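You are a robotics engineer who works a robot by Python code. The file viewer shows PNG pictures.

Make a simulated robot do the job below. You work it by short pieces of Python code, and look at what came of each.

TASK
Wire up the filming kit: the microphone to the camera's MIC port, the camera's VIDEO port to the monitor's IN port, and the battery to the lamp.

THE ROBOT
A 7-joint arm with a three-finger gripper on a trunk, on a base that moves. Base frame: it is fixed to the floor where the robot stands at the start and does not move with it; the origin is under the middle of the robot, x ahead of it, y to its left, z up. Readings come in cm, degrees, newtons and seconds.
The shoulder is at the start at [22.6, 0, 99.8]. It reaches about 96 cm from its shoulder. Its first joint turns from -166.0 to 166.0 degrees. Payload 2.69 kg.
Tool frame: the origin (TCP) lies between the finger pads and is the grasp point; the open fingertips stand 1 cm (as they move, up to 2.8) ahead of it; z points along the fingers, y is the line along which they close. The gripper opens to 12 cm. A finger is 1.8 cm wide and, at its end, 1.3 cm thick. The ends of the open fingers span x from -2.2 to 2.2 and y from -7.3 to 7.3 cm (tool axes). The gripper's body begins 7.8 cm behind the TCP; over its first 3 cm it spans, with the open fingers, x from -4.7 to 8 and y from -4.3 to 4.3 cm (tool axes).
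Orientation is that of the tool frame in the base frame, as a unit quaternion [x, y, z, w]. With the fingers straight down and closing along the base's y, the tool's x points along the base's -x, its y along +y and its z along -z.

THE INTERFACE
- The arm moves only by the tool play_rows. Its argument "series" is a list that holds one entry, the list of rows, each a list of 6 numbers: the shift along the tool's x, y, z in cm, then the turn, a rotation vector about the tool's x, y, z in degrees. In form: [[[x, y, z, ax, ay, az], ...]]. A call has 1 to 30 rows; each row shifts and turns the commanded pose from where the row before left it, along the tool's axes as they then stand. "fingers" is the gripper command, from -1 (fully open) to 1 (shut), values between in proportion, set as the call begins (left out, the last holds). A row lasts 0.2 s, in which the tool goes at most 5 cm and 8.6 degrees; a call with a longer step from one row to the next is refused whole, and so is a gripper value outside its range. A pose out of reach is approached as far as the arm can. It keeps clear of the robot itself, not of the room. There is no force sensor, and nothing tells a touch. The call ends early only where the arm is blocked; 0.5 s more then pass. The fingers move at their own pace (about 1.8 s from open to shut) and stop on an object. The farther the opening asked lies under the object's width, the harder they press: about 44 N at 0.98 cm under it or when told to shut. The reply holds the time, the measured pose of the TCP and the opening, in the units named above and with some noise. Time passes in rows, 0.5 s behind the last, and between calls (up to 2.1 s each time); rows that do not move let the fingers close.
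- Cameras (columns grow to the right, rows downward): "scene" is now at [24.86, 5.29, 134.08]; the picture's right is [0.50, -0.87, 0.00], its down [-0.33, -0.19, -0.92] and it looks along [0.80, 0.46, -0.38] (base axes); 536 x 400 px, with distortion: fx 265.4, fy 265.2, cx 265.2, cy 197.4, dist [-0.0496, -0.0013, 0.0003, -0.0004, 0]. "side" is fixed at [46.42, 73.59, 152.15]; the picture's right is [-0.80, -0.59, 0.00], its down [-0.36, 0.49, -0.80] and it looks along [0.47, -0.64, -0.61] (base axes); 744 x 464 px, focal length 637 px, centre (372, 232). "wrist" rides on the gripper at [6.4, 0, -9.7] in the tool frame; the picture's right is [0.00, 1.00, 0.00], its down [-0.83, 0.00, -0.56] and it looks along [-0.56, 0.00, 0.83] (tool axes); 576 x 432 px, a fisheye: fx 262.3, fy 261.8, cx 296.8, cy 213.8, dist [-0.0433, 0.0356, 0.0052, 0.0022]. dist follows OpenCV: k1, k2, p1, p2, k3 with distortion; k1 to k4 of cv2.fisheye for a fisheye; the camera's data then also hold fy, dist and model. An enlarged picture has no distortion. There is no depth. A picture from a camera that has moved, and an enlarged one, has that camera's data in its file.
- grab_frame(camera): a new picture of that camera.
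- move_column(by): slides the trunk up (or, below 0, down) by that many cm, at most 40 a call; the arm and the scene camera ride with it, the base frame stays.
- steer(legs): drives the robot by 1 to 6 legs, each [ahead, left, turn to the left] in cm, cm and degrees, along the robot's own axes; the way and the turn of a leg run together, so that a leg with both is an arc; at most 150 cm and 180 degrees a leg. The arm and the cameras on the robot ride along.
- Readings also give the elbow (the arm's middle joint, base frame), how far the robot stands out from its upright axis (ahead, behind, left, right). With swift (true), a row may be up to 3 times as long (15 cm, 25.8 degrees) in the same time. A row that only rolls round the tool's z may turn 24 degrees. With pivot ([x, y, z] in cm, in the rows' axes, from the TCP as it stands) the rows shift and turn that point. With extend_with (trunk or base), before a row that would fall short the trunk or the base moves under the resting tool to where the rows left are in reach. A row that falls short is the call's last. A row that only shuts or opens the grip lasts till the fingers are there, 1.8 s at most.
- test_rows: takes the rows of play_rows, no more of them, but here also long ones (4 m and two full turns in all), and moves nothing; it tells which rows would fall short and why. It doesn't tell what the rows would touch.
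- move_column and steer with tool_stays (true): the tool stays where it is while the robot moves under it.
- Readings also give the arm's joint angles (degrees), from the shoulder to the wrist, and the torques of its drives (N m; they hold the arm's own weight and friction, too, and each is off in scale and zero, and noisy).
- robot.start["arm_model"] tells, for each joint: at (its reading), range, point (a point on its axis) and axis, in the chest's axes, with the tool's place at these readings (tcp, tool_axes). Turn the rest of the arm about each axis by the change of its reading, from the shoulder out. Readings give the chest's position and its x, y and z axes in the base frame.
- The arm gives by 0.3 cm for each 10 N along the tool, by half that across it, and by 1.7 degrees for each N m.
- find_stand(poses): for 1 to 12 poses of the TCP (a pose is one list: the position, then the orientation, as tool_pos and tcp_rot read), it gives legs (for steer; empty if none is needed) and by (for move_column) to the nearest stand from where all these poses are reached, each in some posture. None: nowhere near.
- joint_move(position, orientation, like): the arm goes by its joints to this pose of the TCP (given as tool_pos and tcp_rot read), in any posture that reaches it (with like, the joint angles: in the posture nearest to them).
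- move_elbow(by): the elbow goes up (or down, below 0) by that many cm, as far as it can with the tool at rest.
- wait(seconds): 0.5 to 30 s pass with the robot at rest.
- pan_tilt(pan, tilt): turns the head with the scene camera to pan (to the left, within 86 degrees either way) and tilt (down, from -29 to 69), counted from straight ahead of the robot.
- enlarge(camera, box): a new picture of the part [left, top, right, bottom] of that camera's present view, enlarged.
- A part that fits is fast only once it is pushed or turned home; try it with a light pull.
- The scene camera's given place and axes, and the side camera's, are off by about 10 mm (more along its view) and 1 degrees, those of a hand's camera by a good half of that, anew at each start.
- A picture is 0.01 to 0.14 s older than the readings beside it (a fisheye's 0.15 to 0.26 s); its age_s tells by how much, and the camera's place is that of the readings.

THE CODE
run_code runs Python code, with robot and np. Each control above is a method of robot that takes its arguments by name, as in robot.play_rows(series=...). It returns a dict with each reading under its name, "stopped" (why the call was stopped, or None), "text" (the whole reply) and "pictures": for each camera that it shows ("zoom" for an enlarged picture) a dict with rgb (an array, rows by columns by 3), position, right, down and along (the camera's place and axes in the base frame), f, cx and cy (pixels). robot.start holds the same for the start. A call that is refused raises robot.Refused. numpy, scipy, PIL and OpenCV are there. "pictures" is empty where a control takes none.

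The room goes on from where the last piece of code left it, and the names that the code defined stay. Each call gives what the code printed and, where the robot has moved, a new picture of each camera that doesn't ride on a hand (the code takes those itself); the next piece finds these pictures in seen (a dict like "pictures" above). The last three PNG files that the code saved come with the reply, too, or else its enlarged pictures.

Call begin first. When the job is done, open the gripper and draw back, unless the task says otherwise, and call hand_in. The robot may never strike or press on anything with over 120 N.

Request:
begin()

```text
The code runs in /workdir/runs/start0.
time: 0.0
tool_pos: [54.78, -8.68, 107.11]
tcp_rot: [0.0, 1.0, 0.0, 0.0]
width: 12.01
joint angles: [79.3, 111.8, -52.1, 113.4, -52.3, 112.1, -130.8]
joint torques: [-0.38, 12.64, 6.78, -5.3, -0.09, 0.07, 0.14]
elbow: [31.37, -31.44, 115.09]
trunk travel left (down, up): [-57.5, 3.8]
robot x, y, heading: [0.2, 0.28, -0.1]
stands out: [59.9, 30.6, 30.6, 38.9]
chest position: [12.68, -0.07, 99.65]
chest axes: [[1.0, 0.0, 0.0], [0.0, 1.0, 0.0], [0.0, 0.0, 1.0]]
head pan, tilt: [29.7, 22.6]
at 0 s; pictures: scene, side
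```

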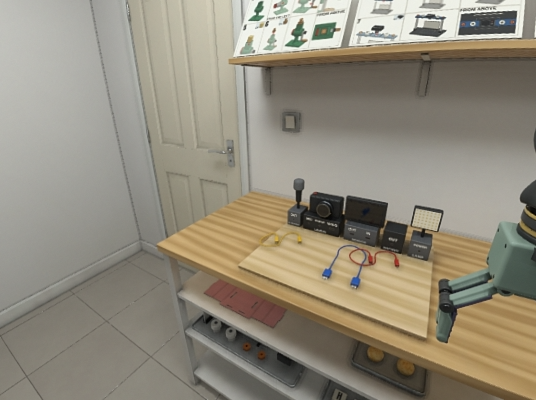

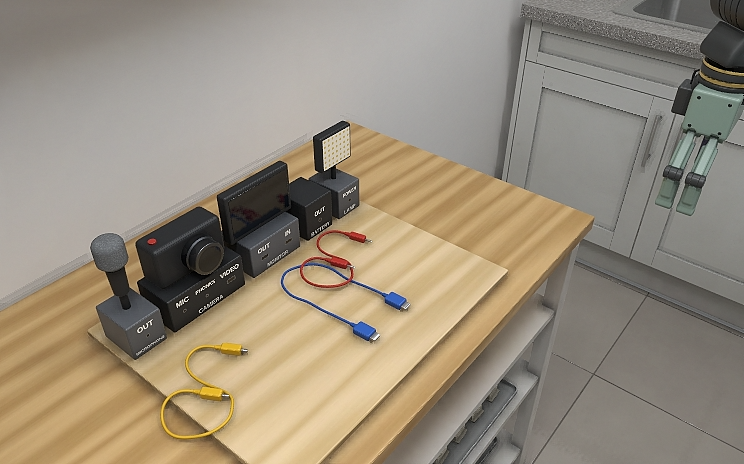

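```python
import os
print(robot.start.keys())
print(robot.start['arm_model'])
for k,v in robot.start['pictures'].items(): print(k,{a:b for a,b in v.items() if a!='rgb'})
from PIL import Image
def save(p,n): Image.fromarray(np.asarray(p['rgb']).astype(np.uint8)).save(n)
r=robot.enlarge(camera='side',box=[80,210,270,380]); save(r['pictures']['zoom'],'a.png')
print({a:b for a,b in r['pictures']['zoom'].items() if a!='rgb'}, r['pictures']['zoom']['rgb'].shape)
r=robot.enlarge(camera='side',box=[230,150,430,350]); save(r['pictures']['zoom'],'b.png')
r=robot.enlarge(camera='scene',box=[250,170,450,320]); save(r['pictures']['zoom'],'c.png')
```

```text
dict_keys(['stopped', 'text', 'time', 'tool_pos', 'tcp_rot', 'width', 'joint angles', 'joint torques', 'elbow', 'trunk travel left (down, up)', 'robot x, y, heading', 'stands out', 'chest position', 'chest axes', 'head pan, tilt', 'pictures', 'arm_model'])
{'at': [79.29, 111.76, -52.12, 113.35, -52.33, 112.13, -130.76], 'range': [[-164.0, 164.0], [-66.0, 124.0], [-147.0, 147.0], [2.0, 147.0], [-164.0, 164.0], [-115.0, 115.0], [-172.0, 172.0]], 'point': [[10.0, 0.0, 10.0], [10.0, 0.0, 0.0], [11.86, -9.86, 4.0], [18.8, -31.55, 15.36], [27.35, -25.9, 21.69], [42.16, -8.72, 30.91], [42.16, -8.73, 23.91]], 'axis': [[0.0, 0.0, -1.0], [-0.9826, -0.1858, 0.0], [0.1725, -0.9126, 0.3707], [-0.6577, 0.1734, 0.733], [0.6048, 0.7017, 0.3767], [-0.7574, 0.653, -0.0003], [0.0002, -0.0002, -1.0]], 'slides': [False, False, False, False, False, False, False], 'tcp': [42.16, -8.73, 7.38], 'tool_axes': [[-1.0, 0.0001, -0.0002], [0.0001, 1.0, -0.0002], [0.0002, -0.0002, -1.0]]}
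scene {'position': array([ 24.86,   5.29, 134.08]), 'right': array([ 0.4958, -0.8685,  0.    ]), 'down': array([-0.3331, -0.1901, -0.9235]), 'along': array([ 0.802 ,  0.4579, -0.3835]), 'f': 265.4, 'cx': 265.2, 'cy': 197.4, 'fy': 265.2, 'dist': array([-0.0496, -0.0013,  0.0003, -0.0004,  0.    ]), 'model': 'radial', 'age_s': 0.022}
wrist {'position': array([ 48.37,  -8.75, 116.85]), 'right': array([-0.0052,  1.    , -0.    ]), 'down': array([0.8319, 0.0043, 0.5549]), 'along': array([ 0.5549,  0.0028, -0.8319]), 'f': 262.3, 'cx': 296.8, 'cy': 213.8, 'fy': 261.8, 'dist': array([-0.0433,  0.0356,  0.0052,  0.0022]), 'model': 'fisheye', 'age_s': 0.24}
side {'position': array([ 46.42,  73.59, 152.15]), 'right': array([-0.8037, -0.595 ,  0.    ]), 'down': array([-0.3606,  0.4871, -0.7954]), 'along': array([ 0.4733, -0.6393, -0.606 ]), 'f': 637.4, 'cx': 372.0, 'cy': 232.0, 'age_s': 0.079}
{'position': array([ 46.42,  73.59, 152.15]), 'right': array([-0.8037, -0.595 ,  0.    ]), 'down': array([-0.3606,  0.4871, -0.7954]), 'along': array([ 0.4733, -0.6393, -0.606 ]), 'f': 1739.8, 'cx': 909.7, 'cy': 60.0, 'age_s': 0.079} (464, 744, 3)
at 0 s; pictures: a.png, b.png, c.png
```

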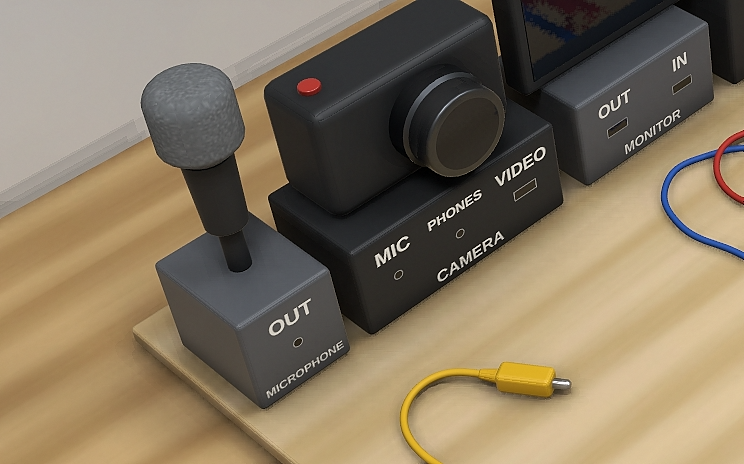

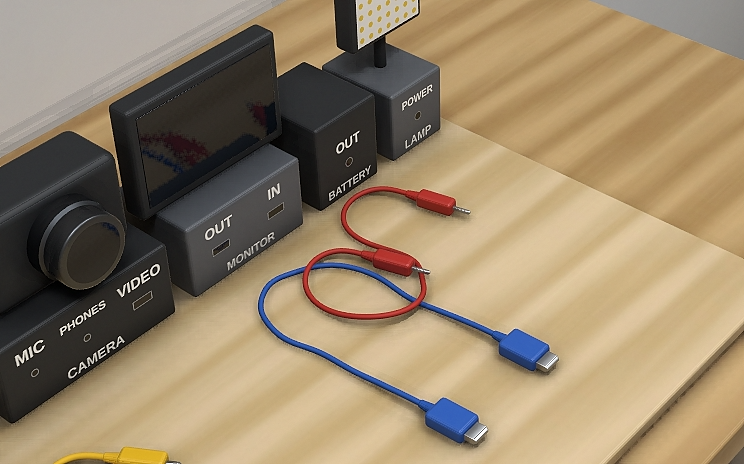

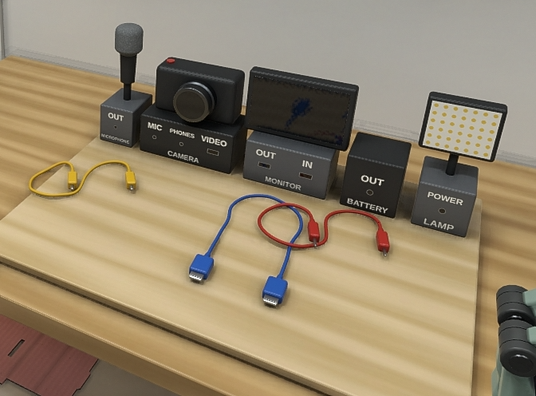

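```python
Z={}
for n,b in dict(a=[150,335,270,445],b=[290,222,390,292],c=[335,280,425,350]).items():
    r=robot.enlarge(camera='side',box=b); Z[n]=r['pictures']['zoom']; save(Z[n],n+'.png')
```

```text
at 0 s; pictures: a.png, b.png, c.png
```

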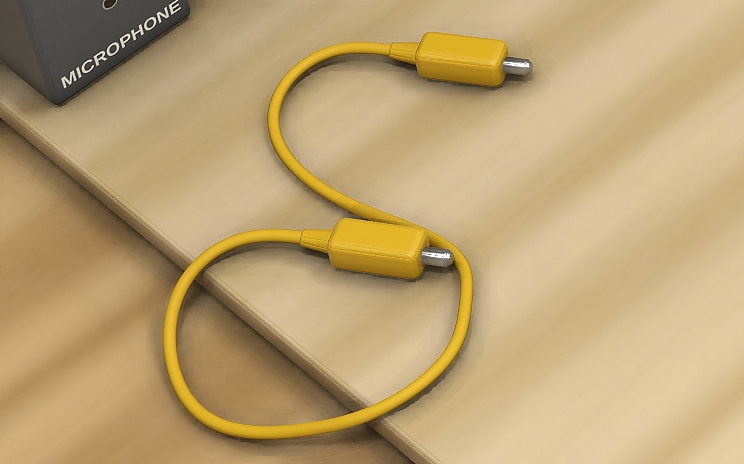

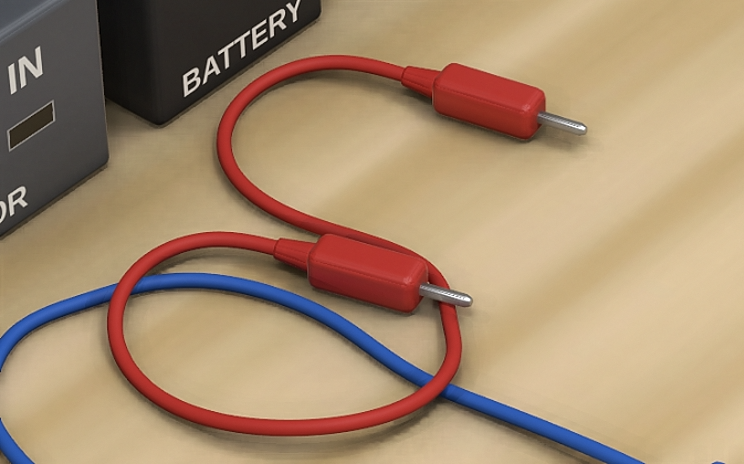

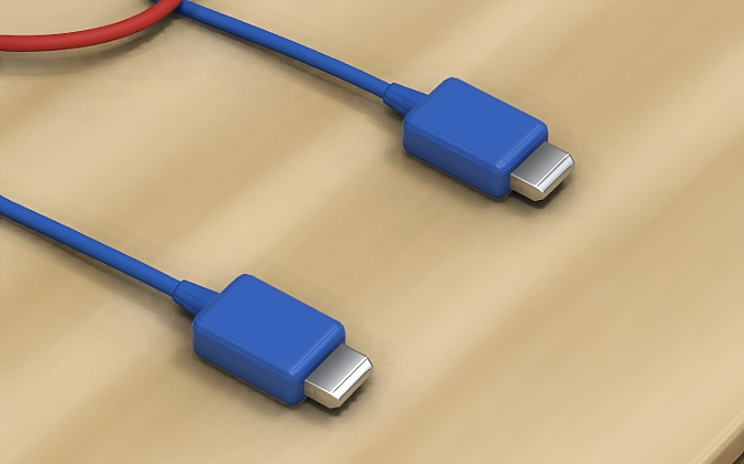

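```python
import cv2, time
from scipy.spatial.transform import Rotation as R
np.set_printoptions(precision=3,suppress=True,linewidth=160)
def ray(p,u,v):
    fx=p['f']; fy=p.get('fy',fx); K=np.array([[fx,0,p['cx']],[0,fy,p['cy']],[0,0,1.]])
    m=p.get('model')
    pt=np.array([[[u,v]]],float)
    if m=='fisheye': x,y=cv2.fisheye.undistortPoints(pt,K,np.array(p['dist'],float))[0,0]
    elif m=='radial': x,y=cv2.undistortPoints(pt,K,np.array(p['dist'],float))[0,0]
    else: x,y=(u-p['cx'])/fx,(v-p['cy'])/fy
    d=x*np.array(p['right'])+y*np.array(p['down'])+np.array(p['along'])
    return np.array(p['position'],float),d/np.linalg.norm(d)
def proj(p,X):
    X=np.atleast_2d(np.array(X,float))-np.array(p['position'])
    c=np.stack([X@np.array(p['right']),X@np.array(p['down']),X@np.array(p['along'])],1)
    fx=p['f']; fy=p.get('fy',fx); K=np.array([[fx,0,p['cx']],[0,fy,p['cy']],[0,0,1.]])
    m=p.get('model')
    if m=='fisheye': o=cv2.fisheye.projectPoints(c[None],np.zeros(3),np.zeros(3),K,np.array(p['dist'],float))[0][0]
    elif m=='radial': o=cv2.projectPoints(c,np.zeros(3),np.zeros(3),K,np.array(p['dist'],float))[0][:,0]
    else: o=np.stack([fx*c[:,0]/c[:,2]+p['cx'],fy*c[:,1]/c[:,2]+p['cy']],1)
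    return o
def tri(obs):
    A=np.zeros((3,3));b=np.zeros(3);rs=[]
    for p,u,v in obs:
        o,d=ray(p,u,v);M=np.eye(3)-np.outer(d,d);A+=M;b+=M@o;rs.append((o,M))
    X=np.linalg.solve(A,b)
    return X,[round(float(np.linalg.norm(M@(X-o))),3) for o,M in rs]
def onz(p,u,v,z):
    o,d=ray(p,u,v);return o+d*(z-o[2])/d[2]
def zoom(cam,box,n=None):
    p=robot.enlarge(camera=cam,box=[float(x) for x in box])['pictures']['zoom']
    if n: save(p,n)
    return p
S1=zoom('side',[80,210,270,380]); S2=zoom('side',[230,150,430,350]); C1=zoom('scene',[250,170,450,320])
feat={'micout':[(S1,298,342),(C1,115,127)],'cam_mic':[(S2,35,373),(C1,154,137)],'phones':[(S2,87,337),(C1,181,144)],'video':[(S2,143,299),(C1,213,153)],
'mon_out':[(S2,221,247),(C1,264,165)],'mon_in':[(S2,276,211),(C1,306,176)],'bat':[(S2,349,161),(C1,370,193)],'lamp':[(S2,417,116),(C1,442,211)],
'blue1':[(S2,452,417),(C1,202,265)],'blue2':[(S2,524,345),(C1,275,288)],'red1':[(S2,394,260),(C1,314,231)],'red2':[(S2,435,199),(C1,383,240)],'yel1':[(S1,526,377),(C1,131,178)]}
for k,o in feat.items(): print(k,*tri(o))
zoom('side',[130,290,220,350],'a.png');zoom('side',[215,225,305,295],'b.png');zoom('side',[295,180,375,240],'c.png')
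```

```text
micout [109.826  41.596  86.211] [0.663, 0.663]
cam_mic [109.498  35.188  86.277] [0.722, 0.722]
phones [109.321  30.968  86.332] [0.717, 0.717]
video [109.118  26.169  86.307] [0.691, 0.691]
mon_out [108.698  19.083  86.523] [0.811, 0.811]
mon_in [108.48   13.622  86.491] [0.88, 0.88]
bat [108.102   5.836  86.569] [0.866, 0.866]
lamp [107.736  -2.066  86.648] [0.985, 0.985]
blue1 [87.177 20.749 84.09 ] [0.779, 0.779]
blue2 [87.167 12.702 84.251] [0.759, 0.759]
red1 [99.826 10.845 84.239] [0.841, 0.841]
red2 [101.778   3.437  84.351] [0.878, 0.878]
yel1 [100.332  34.965  84.124] [0.815, 0.815]
at 0 s; pictures: a.png, b.png, c.png
```

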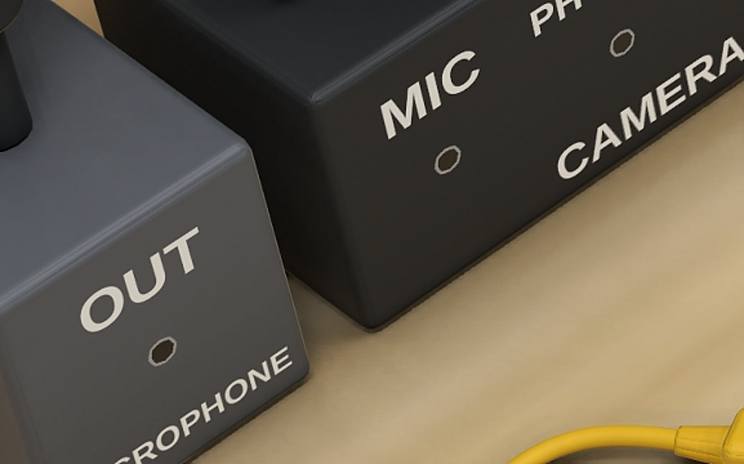

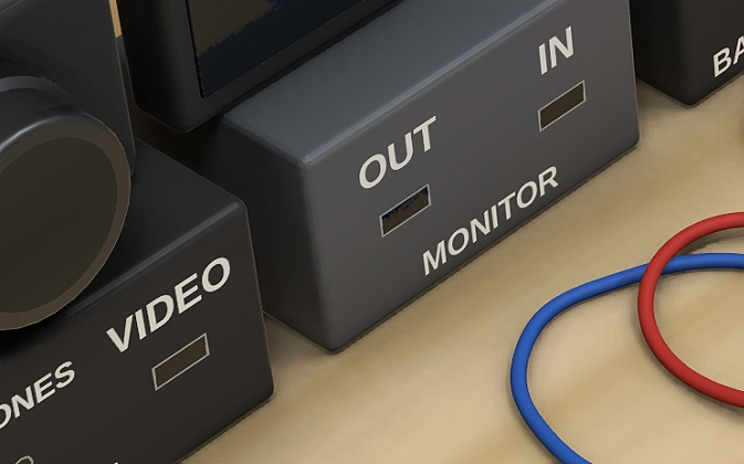

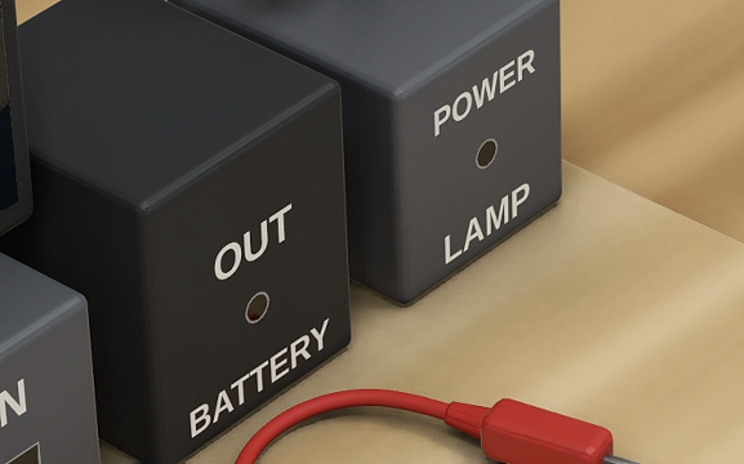

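```python
sc=robot.start['pictures']['scene']; sd=robot.start['pictures']['side']
print('table corner L', onz(sc,158,245,82.3), onz(sc,400,351,82.3), 'side corner',onz(sd,594,217,82.3), onz(sd,400,440,82.3), 'back', onz(sd,355,122,82.3))
print('board', tri([(sc,426,338),(sd,508,271)]), tri([(sc,433,260),(sd,360,202)]))
for k,o in {'mictop':[(C1,129,26),(S1,192,85)],'montopR':[(C1,358,86),(S2,272,30)],'battopR':[(C1,406,169),(S2,375,97)],'lens':[(C1,191,106),(S1,468,133)]}.items(): print(k,*tri(o))
w=robot.grab_frame(camera='wrist')['pictures']['wrist']; save(w,'a.png')
zoom('side',[640,60,744,230],'b.png'); zoom('scene',[420,200,536,350],'c.png')
```

```text
table corner L [75.58  78.389 82.3  ] [72.61  -0.892 82.3  ] side corner [ 70.429 -28.458  82.3  ] [72.27  32.717 82.3  ] back [129.418 -31.84   82.3  ]
board (array([76.76 , -5.164, 83.166]), [0.969, 0.969]) (array([108.685,  -6.409,  83.859]), [1.358, 1.358])
mictop [112.867  41.341 101.601] [0.653, 0.653]
montopR [110.986   9.734  99.192] [1.044, 1.044]
battopR [107.941   2.644  90.939] [1.02, 1.02]
lens [108.462  29.737  93.098] [0.677, 0.677]
at 0 s; pictures: a.png, b.png, c.png
```

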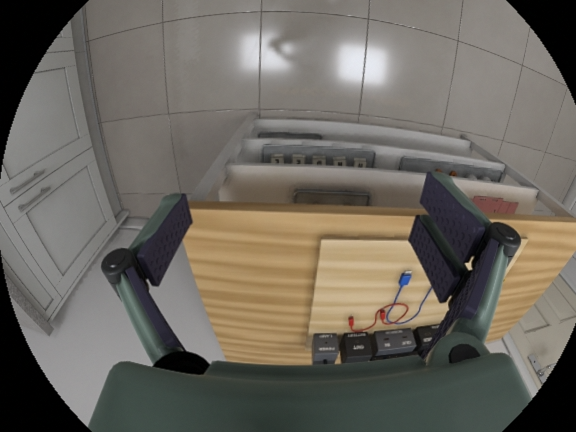

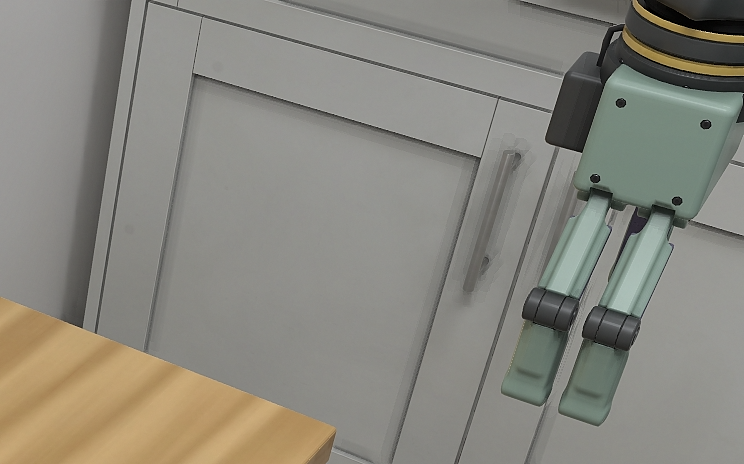

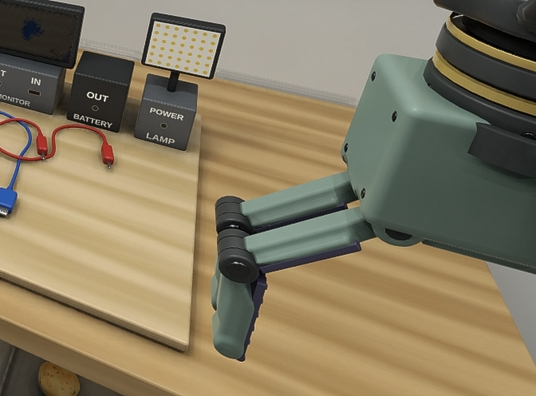

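```python
r=robot.steer(legs=[[27,19,0]]); print(r['text'])
r=robot.pan_tilt(pan=0,tilt=38); print(r['text'])
```

```text
time: 2.4
tool_pos: [81.82, 10.84, 107.12]
tcp_rot: [-0.002, 1.0, 0.001, -0.001]
width: 12.01
joint angles: [79.3, 111.8, -52.1, 113.4, -52.3, 112.1, -130.8]
joint torques: [-0.23, 12.09, 6.67, -5.35, -0.1, 0.06, 0.08]
elbow: [58.62, -12.06, 114.91]
trunk travel left (down, up): [-57.5, 3.8]
robot x, y, heading: [26.97, 19.42, 0.3]
stands out: [59.9, 30.6, 30.6, 38.9]
chest position: [39.52, 19.35, 99.77]
chest axes: [[1.0, 0.004, -0.0003], [-0.004, 1.0, 0.0], [0.0003, 0.0, 1.0]]
head pan, tilt: [29.7, 22.6]
time: 3.8
tool_pos: [81.84, 10.88, 107.14]
tcp_rot: [-0.002, 1.0, 0.001, -0.001]
width: 12.01
joint angles: [79.3, 111.8, -52.1, 113.4, -52.3, 112.1, -130.8]
joint torques: [-0.52, 12.48, 6.59, -4.99, -0.06, -0.01, 0.07]
elbow: [58.4, -11.82, 115.24]
trunk travel left (down, up): [-57.5, 3.8]
robot x, y, heading: [27.01, 19.45, 0.3]
stands out: [59.9, 30.6, 30.6, 38.9]
chest position: [39.54, 19.38, 99.77]
chest axes: [[1.0, 0.0039, 0.0], [-0.0039, 1.0, 0.0], [0.0, 0.0, 1.0]]
head pan, tilt: [0.1, 38.0]
at 4 s; pictures: scene, side
```

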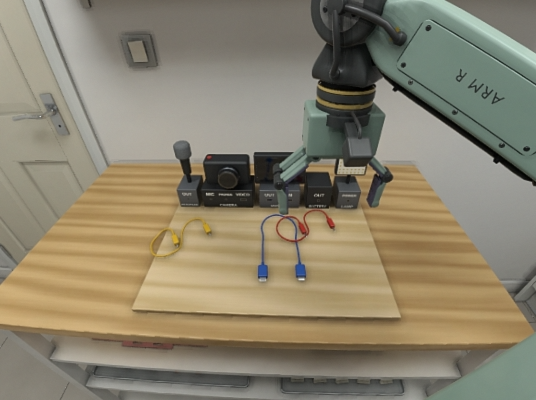

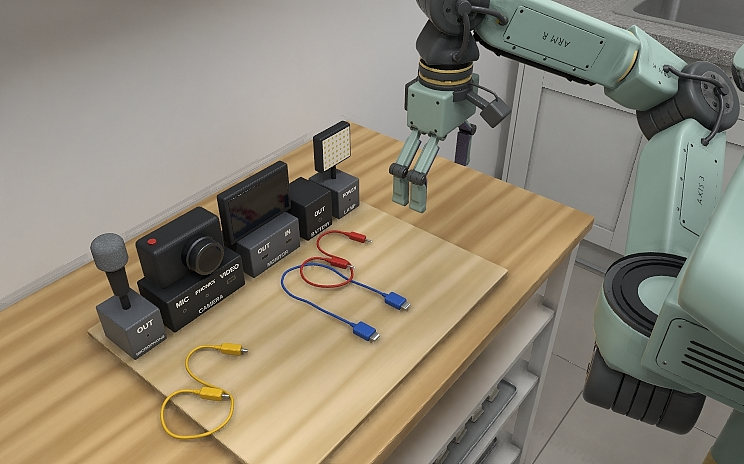

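```python
g=robot.grab_frame(camera='wrist'); print(g.keys()); print(g['text'])
LAST={}
def upd(r):
    if 'tool_pos' in r:
        LAST['p']=np.array(r['tool_pos'],float); LAST['R']=R.from_quat(r['tcp_rot']); LAST['r']=r
    return r
upd(r)
def brief(r): 
    print('t',r['time'],'pos',r['tool_pos'],'q',r['tcp_rot'],'w',r['width'],'J',r['joint angles'],'elb',r['elbow'],'stop',r['stopped'])
r=upd(robot.play_rows(series=[[[0,0,0,0,0,0]]],fingers=0.78)); print(r['text'])
w=robot.grab_frame(camera='wrist')['pictures']['wrist']
def savew(p,n,s=1):
    im=Image.fromarray(np.asarray(p['rgb']).astype(np.uint8))
    if s!=1: im=im.resize((int(im.width*s),int(im.height*s)),Image.BICUBIC)
    im.save(n)
savew(w,'a.png',1.5)
G1=zoom('side',[360,50,540,240],'b.png'); G2=zoom('scene',[260,70,420,230],'c.png')
```

```text
dict_keys(['stopped', 'text', 'taken', 'pictures'])
taken
time: 5.3
tool_pos: [81.84, 10.88, 107.14]
tcp_rot: [-0.002, 1.0, 0.001, -0.001]
width: 1.35
joint angles: [79.3, 111.8, -52.1, 113.4, -52.3, 112.1, -130.8]
joint torques: [-0.61, 12.09, 6.97, -5.16, -0.18, 0.07, 0.07]
elbow: [58.4, -11.82, 115.24]
joints allow a turn about the tool's z of: [10.0, -40.0]
trunk travel left (down, up): [-57.5, 3.8]
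robot x, y, heading: [27.01, 19.45, 0.3]
stands out: [59.9, 30.6, 30.6, 38.9]
chest position: [39.54, 19.38, 99.77]
chest axes: [[1.0, 0.0039, 0.0], [-0.0039, 1.0, 0.0], [0.0, 0.0, 1.0]]
head pan, tilt: [0.1, 38.0]
at 5 s; pictures: scene, side, a.png, b.png, c.png
```

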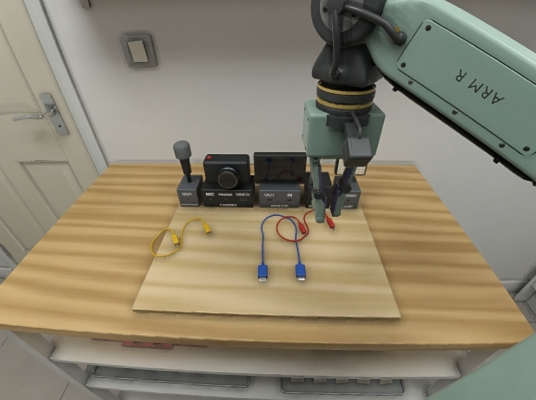

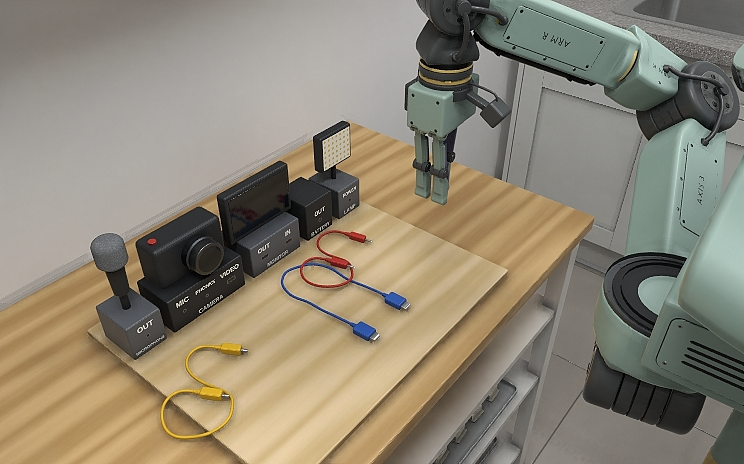

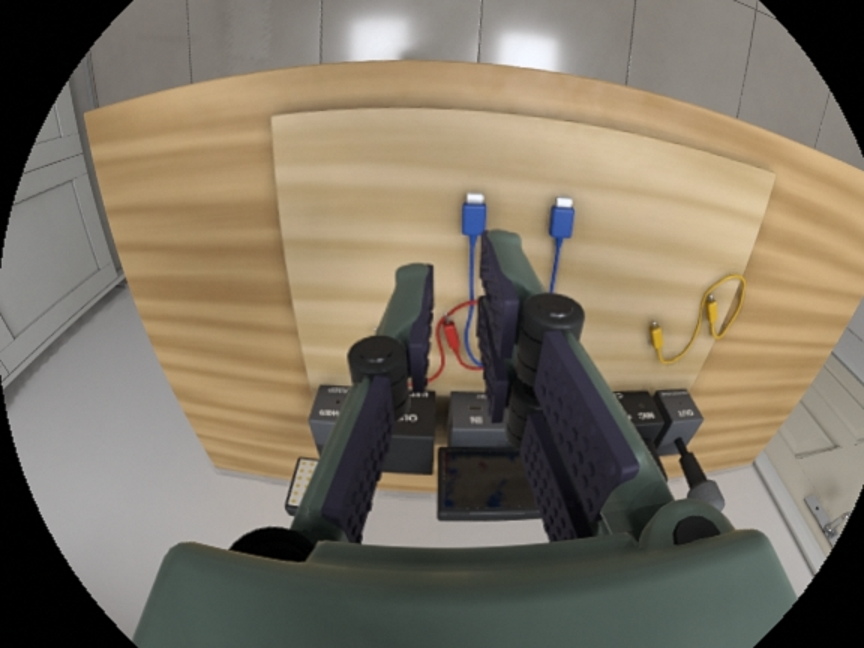

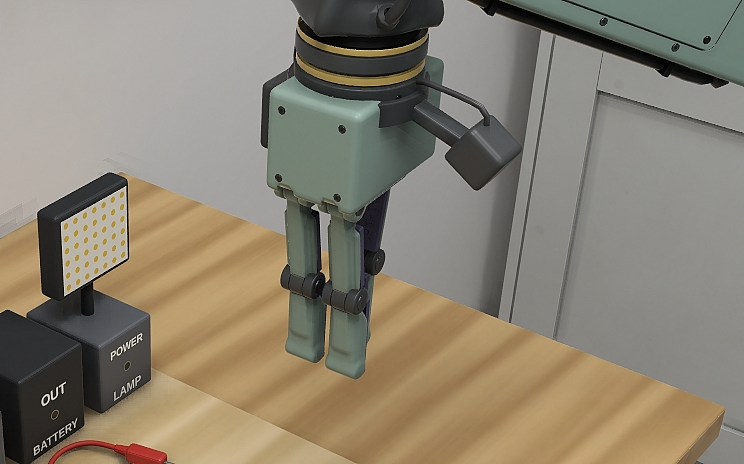

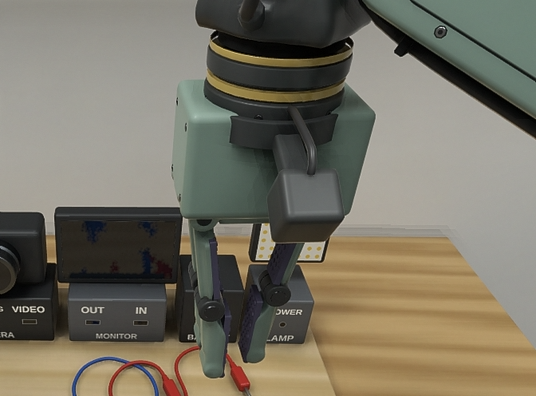

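```python
t=time.time(); p=zoom('wrist',[260,110,400,215],'a.png'); print(time.time()-t)
print({a:b for a,b in p.items() if a!='rgb'},p['rgb'].shape); print({a:b for a,b in w.items() if a!='rgb'})
print(robot.test_rows(series=[[[0,0,0,0,0,90],[0,0,0,0,0,90]]])['text'])
print(robot.test_rows(series=[[[0,0,0,0,0,-90],[0,0,0,0,0,-90]]])['text'])
print(robot.test_rows(series=[[[-10,10,10,0,0,0],[0,0,0,0,0,90],[0,0,0,0,0,90]]])['text'])
```

```text
1.792546033859253
{'position': array([ 75.51,  10.86, 116.82]), 'right': array([-0.009,  1.   ,  0.001]), 'down': array([0.832, 0.007, 0.555]), 'along': array([ 0.555,  0.006, -0.832]), 'f': 966.3, 'cx': 145.3, 'cy': 502.4, 'age_s': 0.216} (576, 576, 3)
{'position': array([ 75.51,  10.86, 116.82]), 'right': array([-0.009,  1.   ,  0.001]), 'down': array([0.832, 0.007, 0.555]), 'along': array([ 0.555,  0.006, -0.832]), 'f': 262.3, 'cx': 296.8, 'cy': 213.8, 'fy': 261.8, 'dist': array([-0.043,  0.036,  0.005,  0.002]), 'model': 'fisheye', 'age_s': 0.216}
every row is in reach
would fall short: row 1, 2 (row 1: joint 6, 7 at its end (1 is at the shoulder); short by 0.1 cm and 46.0 degrees; another posture of the arm reaches the last pose; with extend_with the robot looks for a place from which the rows are in reach)
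every row is in reach
at 5 s; pictures: scene, side, a.png
```

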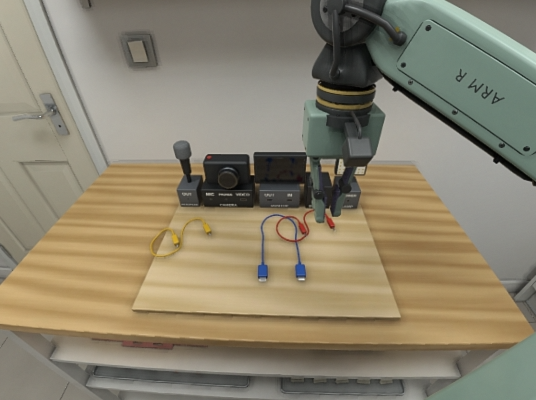

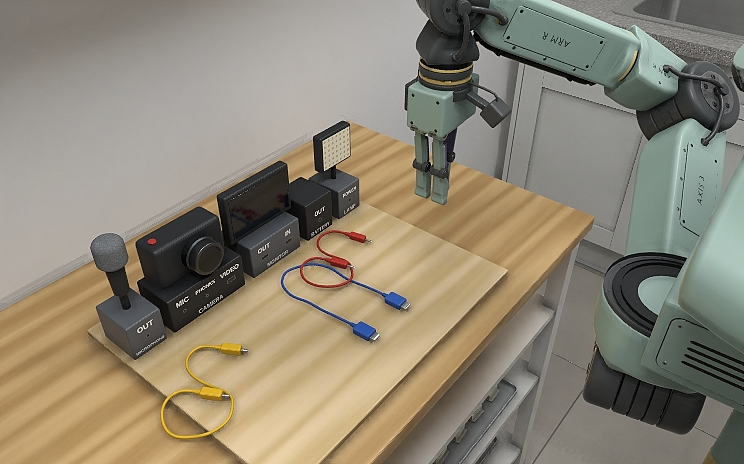

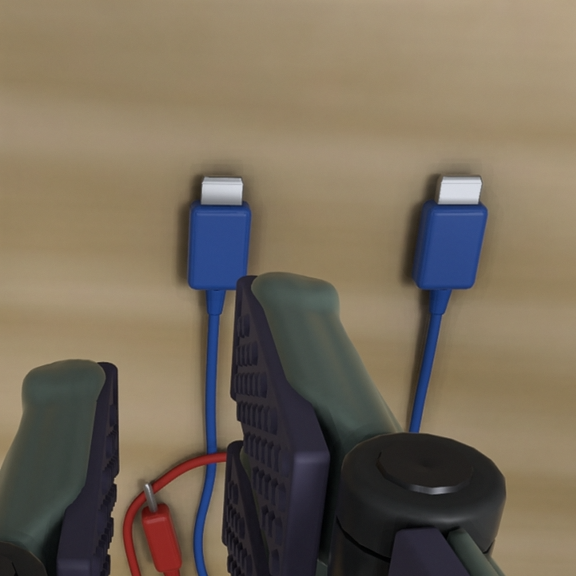

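```python
R0=R.from_quat([0,1,0,0])
def ori(yaw=0,tilt=0,roll=0): return R.from_euler('z',yaw,degrees=True)*R.from_euler('y',-tilt,degrees=True)*R.from_euler('x',roll,degrees=True)*R0
def ytr(Rm=None):
    Rm=LAST['R'] if Rm is None else Rm
    e=(Rm*R0.inv()).as_euler('ZYX',degrees=True); return np.array([e[0],-e[1],e[2]])
def mkrows(p0,Ra,way,step=2.5,astep=7,ease=True):
    rows=[];p=np.array(p0,float);Rc=Ra
    for (p1,Rb) in way:
        p1=np.array(p1,float); rv=(Rc.inv()*Rb).as_rotvec()
        n=int(max(1,np.ceil(np.linalg.norm(p1-p)/step),np.ceil(np.degrees(np.linalg.norm(rv))/astep)))
        ps,Rs=p.copy(),Rc
        for i in range(1,n+1):
            pn=ps+(p1-ps)*i/n; Rn=Rs*R.from_rotvec(rv*i/n)
            rows.append([float(x) for x in list(Rc.inv().apply(pn-p))+list(np.degrees((Rc.inv()*Rn).as_rotvec()))])
            p,Rc=pn,Rn
    return rows
def play(rows,fingers=None):
    for i in range(0,len(rows),30):
        kw={} if fingers is None else {'fingers':float(fingers)}
        r=upd(robot.play_rows(series=[rows[i:i+30]],**kw))
        if r['stopped']: print('STOPPED',r['text']); raise RuntimeError('stopped')
    return r
def st(tag=''):
    r=LAST['r']; print(tag,'pos',LAST['p'],'ytr',ytr().round(2),'w',r['width'],'J',r['joint angles'],'elbz',r['elbow'][2])
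def go(p,Rm=None,fingers=None,step=2.5,astep=7,via=(),quiet=False):
    Rm=LAST['R'] if Rm is None else Rm
    r=play(mkrows(LAST['p'],LAST['R'],list(via)+[(p,Rm)],step,astep),fingers)
    if not quiet: st()
    return r
def grip(f):
    r=play([[0,0,0,0,0,0]],f); st('grip'); return r
def fw(wd): return 1-2*wd/12.0
def wrist(n=None,s=1.5):
    p=robot.grab_frame(camera='wrist')['pictures']['wrist']; p['tp']=LAST['p'].copy(); p['tR']=LAST['R']
    if n: Image.fromarray(np.asarray(p['rgb']).astype(np.uint8)[::-1,::-1]).resize((int(576*s),int(432*s)),Image.BICUBIC).save(n)
    return p
grip(-1)
go([92,20,97],ori(0,20))
w=wrist('a.png')
print(LAST['r']['text'])
```

```text
grip pos [ 81.84  10.88 107.13] ytr [ 0.23 -0.11  0.11] w 11.99 J [79.3, 111.8, -52.1, 113.4, -52.3, 112.1, -130.8] elbz 115.24
 pos [91.77 20.01 97.06] ytr [-0.26 20.04  0.16] w 11.99 J [68.2, 109.0, -66.0, 125.5, -78.4, 87.9, -117.1] elbz 112.95
time: 9.1
tool_pos: [91.77, 20.01, 97.06]
tcp_rot: [0.002, 0.985, 0.001, 0.174]
width: 11.99
joint angles: [68.2, 109.0, -66.0, 125.5, -78.4, 87.9, -117.1]
joint torques: [-0.03, 11.93, 7.78, -4.6, -0.73, -0.28, 0.01]
elbow: [65.05, -10.1, 112.95]
joints allow a turn about the tool's z of: [100.0, -50.0]
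trunk travel left (down, up): [-57.5, 3.8]
robot x, y, heading: [27.01, 19.45, 0.3]
stands out: [67.3, 30.6, 30.6, 36.8]
chest position: [39.56, 19.33, 99.86]
chest axes: [[1.0, 0.0039, 0.0], [-0.0039, 1.0, 0.0], [0.0, 0.0, 1.0]]
head pan, tilt: [0.1, 38.0]
at 9 s; pictures: scene, side, a.png
```

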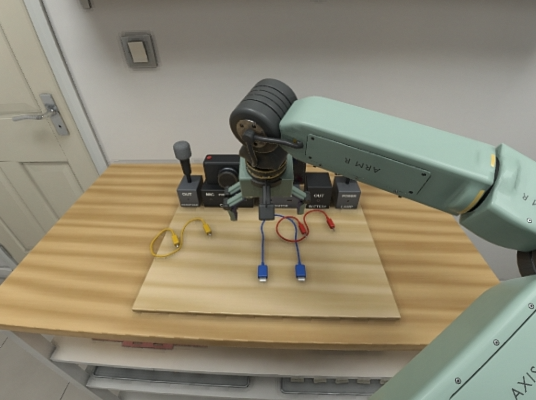

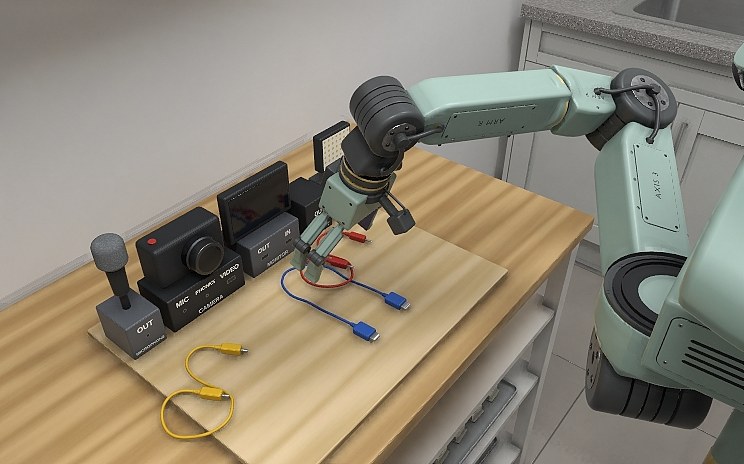

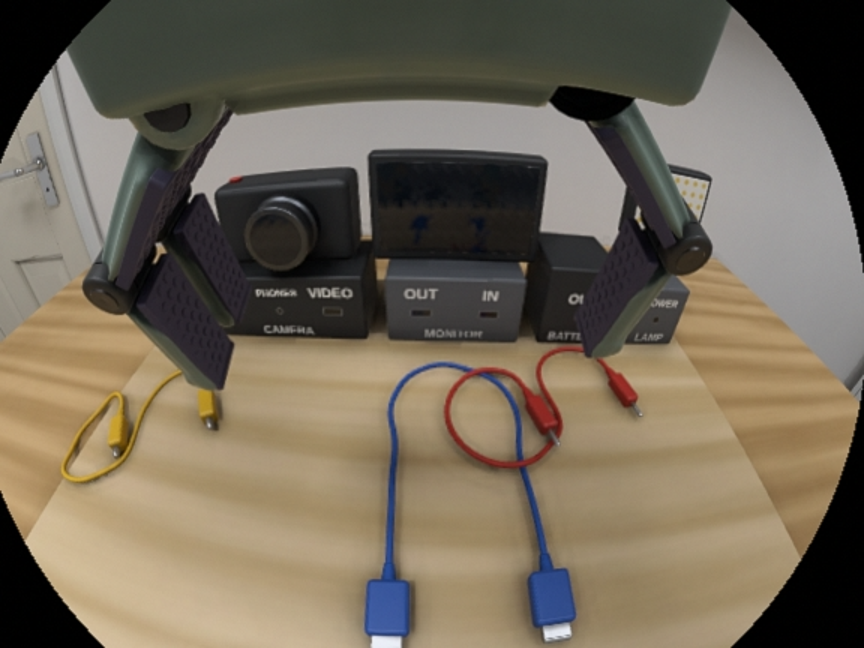

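```python
for i in range(4):
    r=upd(robot.wait(seconds=0.5)); print(r['tool_pos'],r['tcp_rot'],r['joint angles'],r['chest position'])
for d in [[0,0.05,0],[0,0.05,0],[0,0.05,0],[0,0.05,0],[0,-0.05,0],[0,-0.05,0],[0,-0.05,0],[0,-0.05,0],[0,0,0.1],[0,0,0.1],[0,0,-0.1],[0,0,-0.1],[0,0,0]]:
    r=play([d+[0,0,0]]); print(d,r['tool_pos'],r['tcp_rot'],r['joint angles'])
print(r['tool_pos'][0], type(r['tool_pos']), r['pictures'].keys())
```

```text
[91.76, 20.03, 97.05] [0.002, 0.985, 0.002, 0.174] [68.2, 108.9, -66.0, 125.6, -78.4, 87.9, -117.1] [39.56, 19.33, 99.86]
[91.76, 20.03, 97.06] [0.002, 0.985, 0.002, 0.174] [68.2, 108.9, -66.0, 125.6, -78.4, 87.9, -117.1] [39.56, 19.33, 99.86]
[91.76, 20.03, 97.06] [0.002, 0.985, 0.002, 0.174] [68.2, 108.9, -66.0, 125.6, -78.4, 87.9, -117.1] [39.56, 19.33, 99.86]
[91.76, 20.03, 97.06] [0.002, 0.985, 0.002, 0.174] [68.2, 108.9, -66.0, 125.6, -78.4, 87.9, -117.1] [39.56, 19.33, 99.86]
[0, 0.05, 0] [91.76, 19.99, 97.0] [0.002, 0.985, 0.001, 0.174] [68.1, 109.0, -66.1, 125.5, -78.4, 87.9, -117.1]
[0, 0.05, 0] [91.93, 20.18, 96.98] [0.002, 0.985, 0.002, 0.174] [67.9, 109.0, -66.2, 125.3, -78.4, 87.9, -117.0]
[0, 0.05, 0] [91.93, 20.16, 96.99] [0.002, 0.985, 0.001, 0.174] [67.9, 109.0, -66.2, 125.3, -78.4, 87.9, -117.0]
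[0, 0.05, 0] [91.93, 20.16, 96.99] [0.002, 0.985, 0.001, 0.174] [67.9, 109.0, -66.2, 125.3, -78.4, 87.9, -117.0]
[0, -0.05, 0] [91.99, 20.0, 97.04] [0.002, 0.985, 0.002, 0.174] [68.0, 109.0, -66.2, 125.4, -78.5, 87.9, -117.2]
[0, -0.05, 0] [91.99, 20.0, 97.04] [0.002, 0.985, 0.002, 0.174] [68.0, 109.0, -66.2, 125.4, -78.5, 87.9, -117.2]
[0, -0.05, 0] [91.99, 20.0, 97.04] [0.002, 0.985, 0.002, 0.174] [68.0, 109.0, -66.2, 125.4, -78.5, 87.9, -117.2]
[0, -0.05, 0] [91.99, 20.0, 97.04] [0.002, 0.985, 0.002, 0.174] [68.0, 109.0, -66.2, 125.4, -78.5, 87.9, -117.2]
[0, 0, 0.1] [91.99, 20.0, 97.04] [0.002, 0.985, 0.001, 0.174] [68.0, 109.0, -66.2, 125.4, -78.5, 87.9, -117.2]
[0, 0, 0.1] [92.06, 19.94, 96.88] [0.002, 0.985, 0.002, 0.174] [68.1, 108.9, -66.3, 125.3, -78.6, 87.8, -117.3]
[0, 0, -0.1] [91.94, 19.96, 96.96] [0.002, 0.985, 0.002, 0.174] [68.1, 108.9, -66.2, 125.2, -78.5, 87.9, -117.4]
[0, 0, -0.1] [91.98, 19.99, 96.95] [0.002, 0.985, 0.002, 0.174] [68.2, 109.0, -66.0, 125.3, -78.4, 88.0, -117.3]
[0, 0, 0] [91.98, 19.98, 96.94] [0.002, 0.985, 0.001, 0.174] [68.2, 109.0, -66.0, 125.3, -78.4, 88.0, -117.3]
91.98 <class 'list'> dict_keys([])
at 17 s; pictures: scene, side
```

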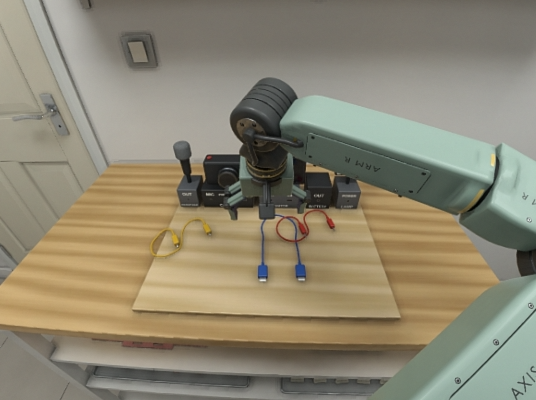

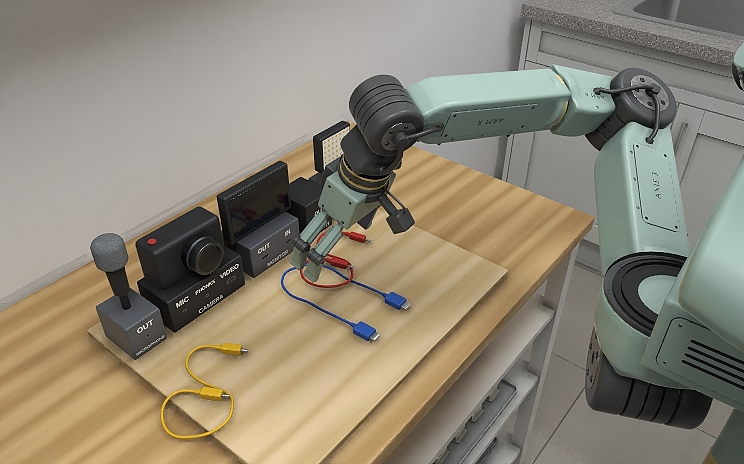

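```python
CMD={'p':np.array([92.,20,97]),'R':ori(0,20)}
def go(p,Rm=None,fingers=None,step=2.5,astep=7,via=(),quiet=False):
    Rm=CMD['R'] if Rm is None else Rm
    rows=mkrows(CMD['p'],CMD['R'],list(via)+[(p,Rm)],step,astep)
    try: r=play(rows,fingers)
    except RuntimeError:
        CMD['p']=LAST['p'].copy(); CMD['R']=LAST['R']; raise
    CMD['p']=np.array(p,float); CMD['R']=Rm
    if not quiet: st('err %s'%(LAST['p']-CMD['p']).round(2))
    return r
def tag(p):
    p['tp']=LAST['p'].copy(); p['tR']=LAST['R']; p['cp']=CMD['p'].copy(); p['cR']=CMD['R']; return p
def wrist(n=None,s=1.5):
    p=tag(robot.grab_frame(camera='wrist')['pictures']['wrist'])
    if n: Image.fromarray(np.asarray(p['rgb']).astype(np.uint8)[::-1,::-1]).resize((int(576*s),int(432*s)),Image.BICUBIC).save(n)
    return p
def wz(box,n=None):
    p=tag(zoom('wrist',box))
    if n: Image.fromarray(np.asarray(p['rgb']).astype(np.uint8)[::-1,::-1]).save(n)
    return p
DEV={'mic':[109.8,41.6,86.3],'cam':[109.3,31,86.3],'mon':[108.6,16.4,86.5],'bat':[108.1,5.8,86.6],'lamp':[107.7,-2.1,86.6]}
DW={'mic':4.5,'cam':8.5,'mon':7.5,'bat':4.5,'lamp':4.5}
VIEWS=[]
def collect():
    robot.wait(seconds=0.5)
    w=wrist(); v={'w':w,'z':{}}
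    for k,c in DEV.items():
        c=np.array(c); pts=np.array([c+[0,s*DW[k],t*3.5] for s in(-1,1) for t in(-1,1)])
        if ((pts-w['position'])@w['along']).min()<3: continue
        uv=proj(w,pts); ce=(uv.max(0)+uv.min(0))/2; h=max((uv.max(0)-uv.min(0)).max()/2,45)
        if not(60<ce[0]<516 and 40<ce[1]<330): continue
        box=[max(0,ce[0]-h),max(0,ce[1]-h),min(576,ce[0]+h),min(432,ce[1]+h)]
        v['z'][k]=wz(box)
    VIEWS.append(v); print(len(VIEWS)-1,list(v['z']))
    return v
t=time.time()
collect()
go([96,31,91],ori(0,30)); collect()
go([96,40,91],ori(-5,25)); v=collect()
print(time.time()-t)
savew(VIEWS[1]['z']['cam'],'a.png'); savew(v['z']['mic'],'b.png'); wrist('c.png')
```

```text
0 ['mic', 'cam', 'mon', 'bat', 'lamp']
err [-0.2  -0.05  0.12] pos [95.8  30.95 91.12] ytr [-0.03 29.91 -0.35] w 11.99 J [49.1, 108.9, -78.8, 127.2, -98.0, 82.8, -97.5] elbz 112.18
1 ['mic', 'cam', 'mon', 'bat']
err [ 0.03 -0.14 -0.17] pos [96.03 39.86 90.83] ytr [-4.98 24.99 -0.31] w 11.99 J [30.6, 107.0, -81.1, 116.0, -95.8, 91.3, -88.4] elbz 110.73
2 ['mic', 'cam', 'mon', 'bat']
23.556008338928223
at 21 s; pictures: scene, side, a.png, b.png, c.png
```

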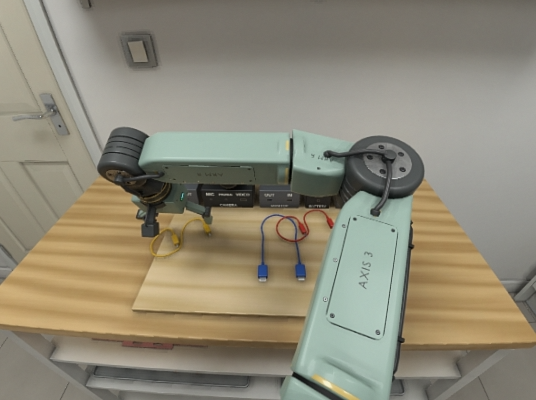

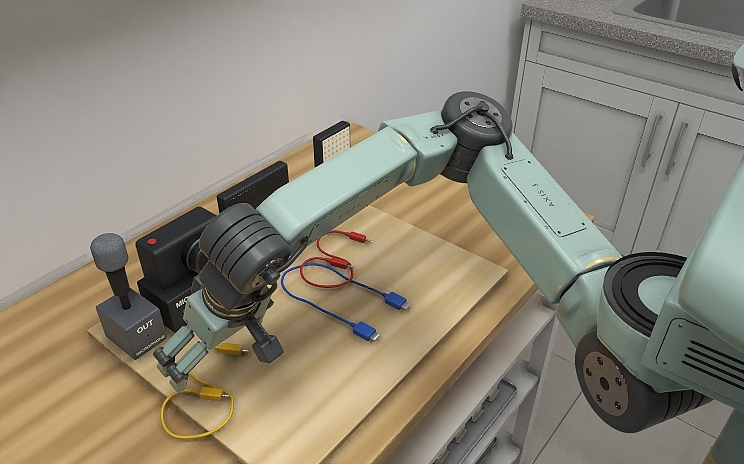

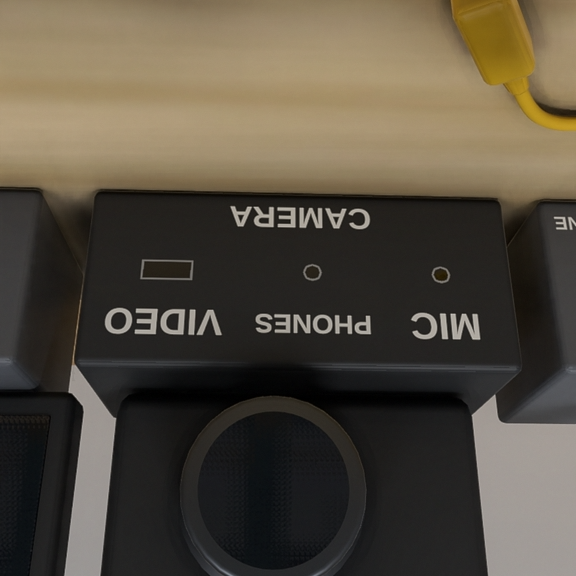

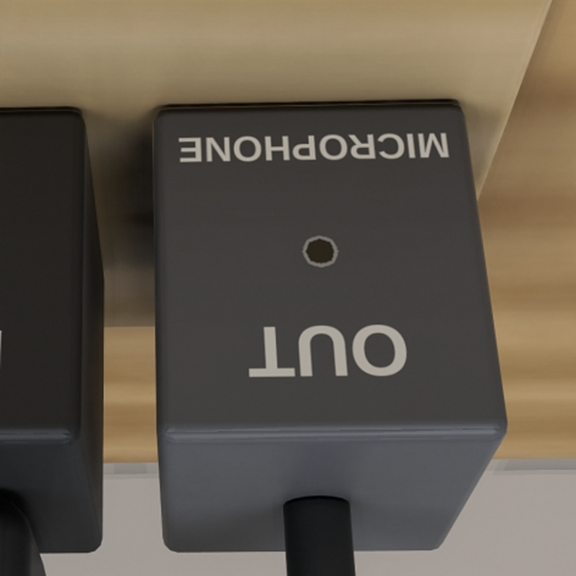

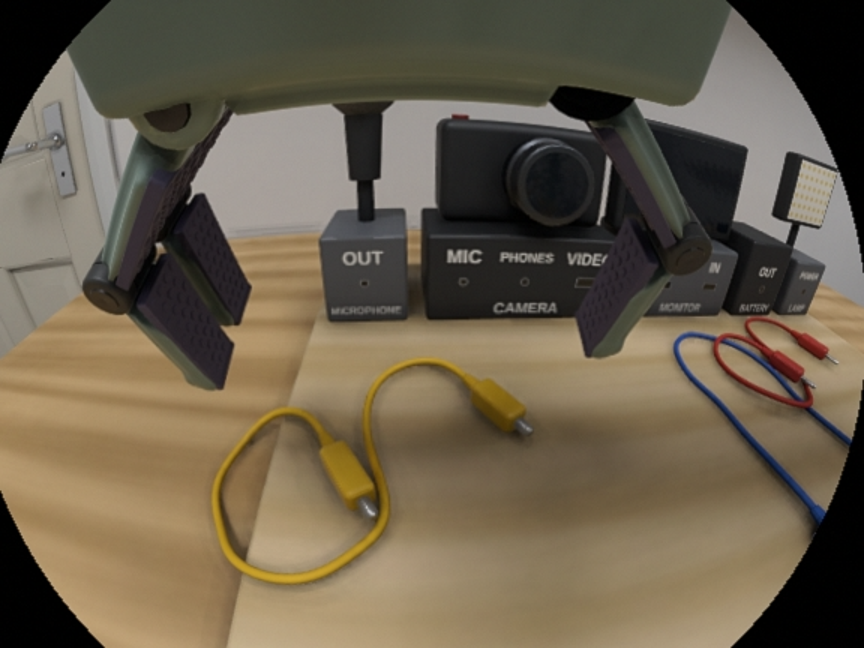

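```python
t=time.time()
for p,o in [([96,34,97],ori(-40,15)),([100,22,94],ori(0,0)),([92,22,92],ori(0,48)),([96,12,96],ori(35,25,0)),([96,14,94],ori(0,25,20)),([96,2,91],ori(0,25))]:
    go(p,o); collect()
print(time.time()-t); wrist('c.png')
```

```text
err [-0.01 -0.14  0.07] pos [95.99 33.86 97.07] ytr [-40.05  15.09   0.24] w 11.99 J [33.5, 111.7, -76.2, 104.5, -79.4, 103.0, -67.0] elbz 114.02
3 ['mic', 'cam', 'mon', 'bat', 'lamp']
err [-0.19 -0.05 -0.05] pos [99.81 21.95 93.95] ytr [ 0.23  0.23 -0.  ] w 11.99 J [47.7, 104.7, -76.8, 96.4, -73.8, 100.9, -128.0] elbz 109.53
4 ['mic', 'cam', 'mon', 'bat', 'lamp']
err [0.12 0.05 0.31] pos [92.12 22.05 92.31] ytr [ 0.04 46.26 -0.39] w 11.99 J [70.7, 101.8, -73.8, 146.8, -115.8, 80.6, -97.6] elbz 108.08
5 ['mic', 'cam', 'mon', 'bat', 'lamp']
err [ 0.54 -0.01  0.12] pos [96.54 11.99 96.12] ytr [34.7  23.34  1.19] w 11.99 J [75.5, 96.8, -66.9, 113.7, -75.7, 84.8, -172.7] elbz 105.65
6 ['mic', 'cam', 'mon', 'bat', 'lamp']
err [ 0.4   0.03 -0.14] pos [96.4  14.03 93.86] ytr [ 0.16 23.1  19.95] w 11.99 J [78.3, 93.5, -69.4, 118.6, -76.7, 76.0, -141.2] elbz 103.25
7 ['mic', 'cam', 'mon', 'bat', 'lamp']
err [ 0.16 -0.14 -0.22] pos [96.16  1.86 90.78] ytr [-0.02 22.96  0.12] w 11.99 J [85.4, 98.4, -75.3, 117.8, -88.6, 79.8, -145.0] elbz 105.81
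8 ['cam', 'mon', 'bat', 'lamp']
47.4497766494751
at 34 s; pictures: scene, side, c.png
```

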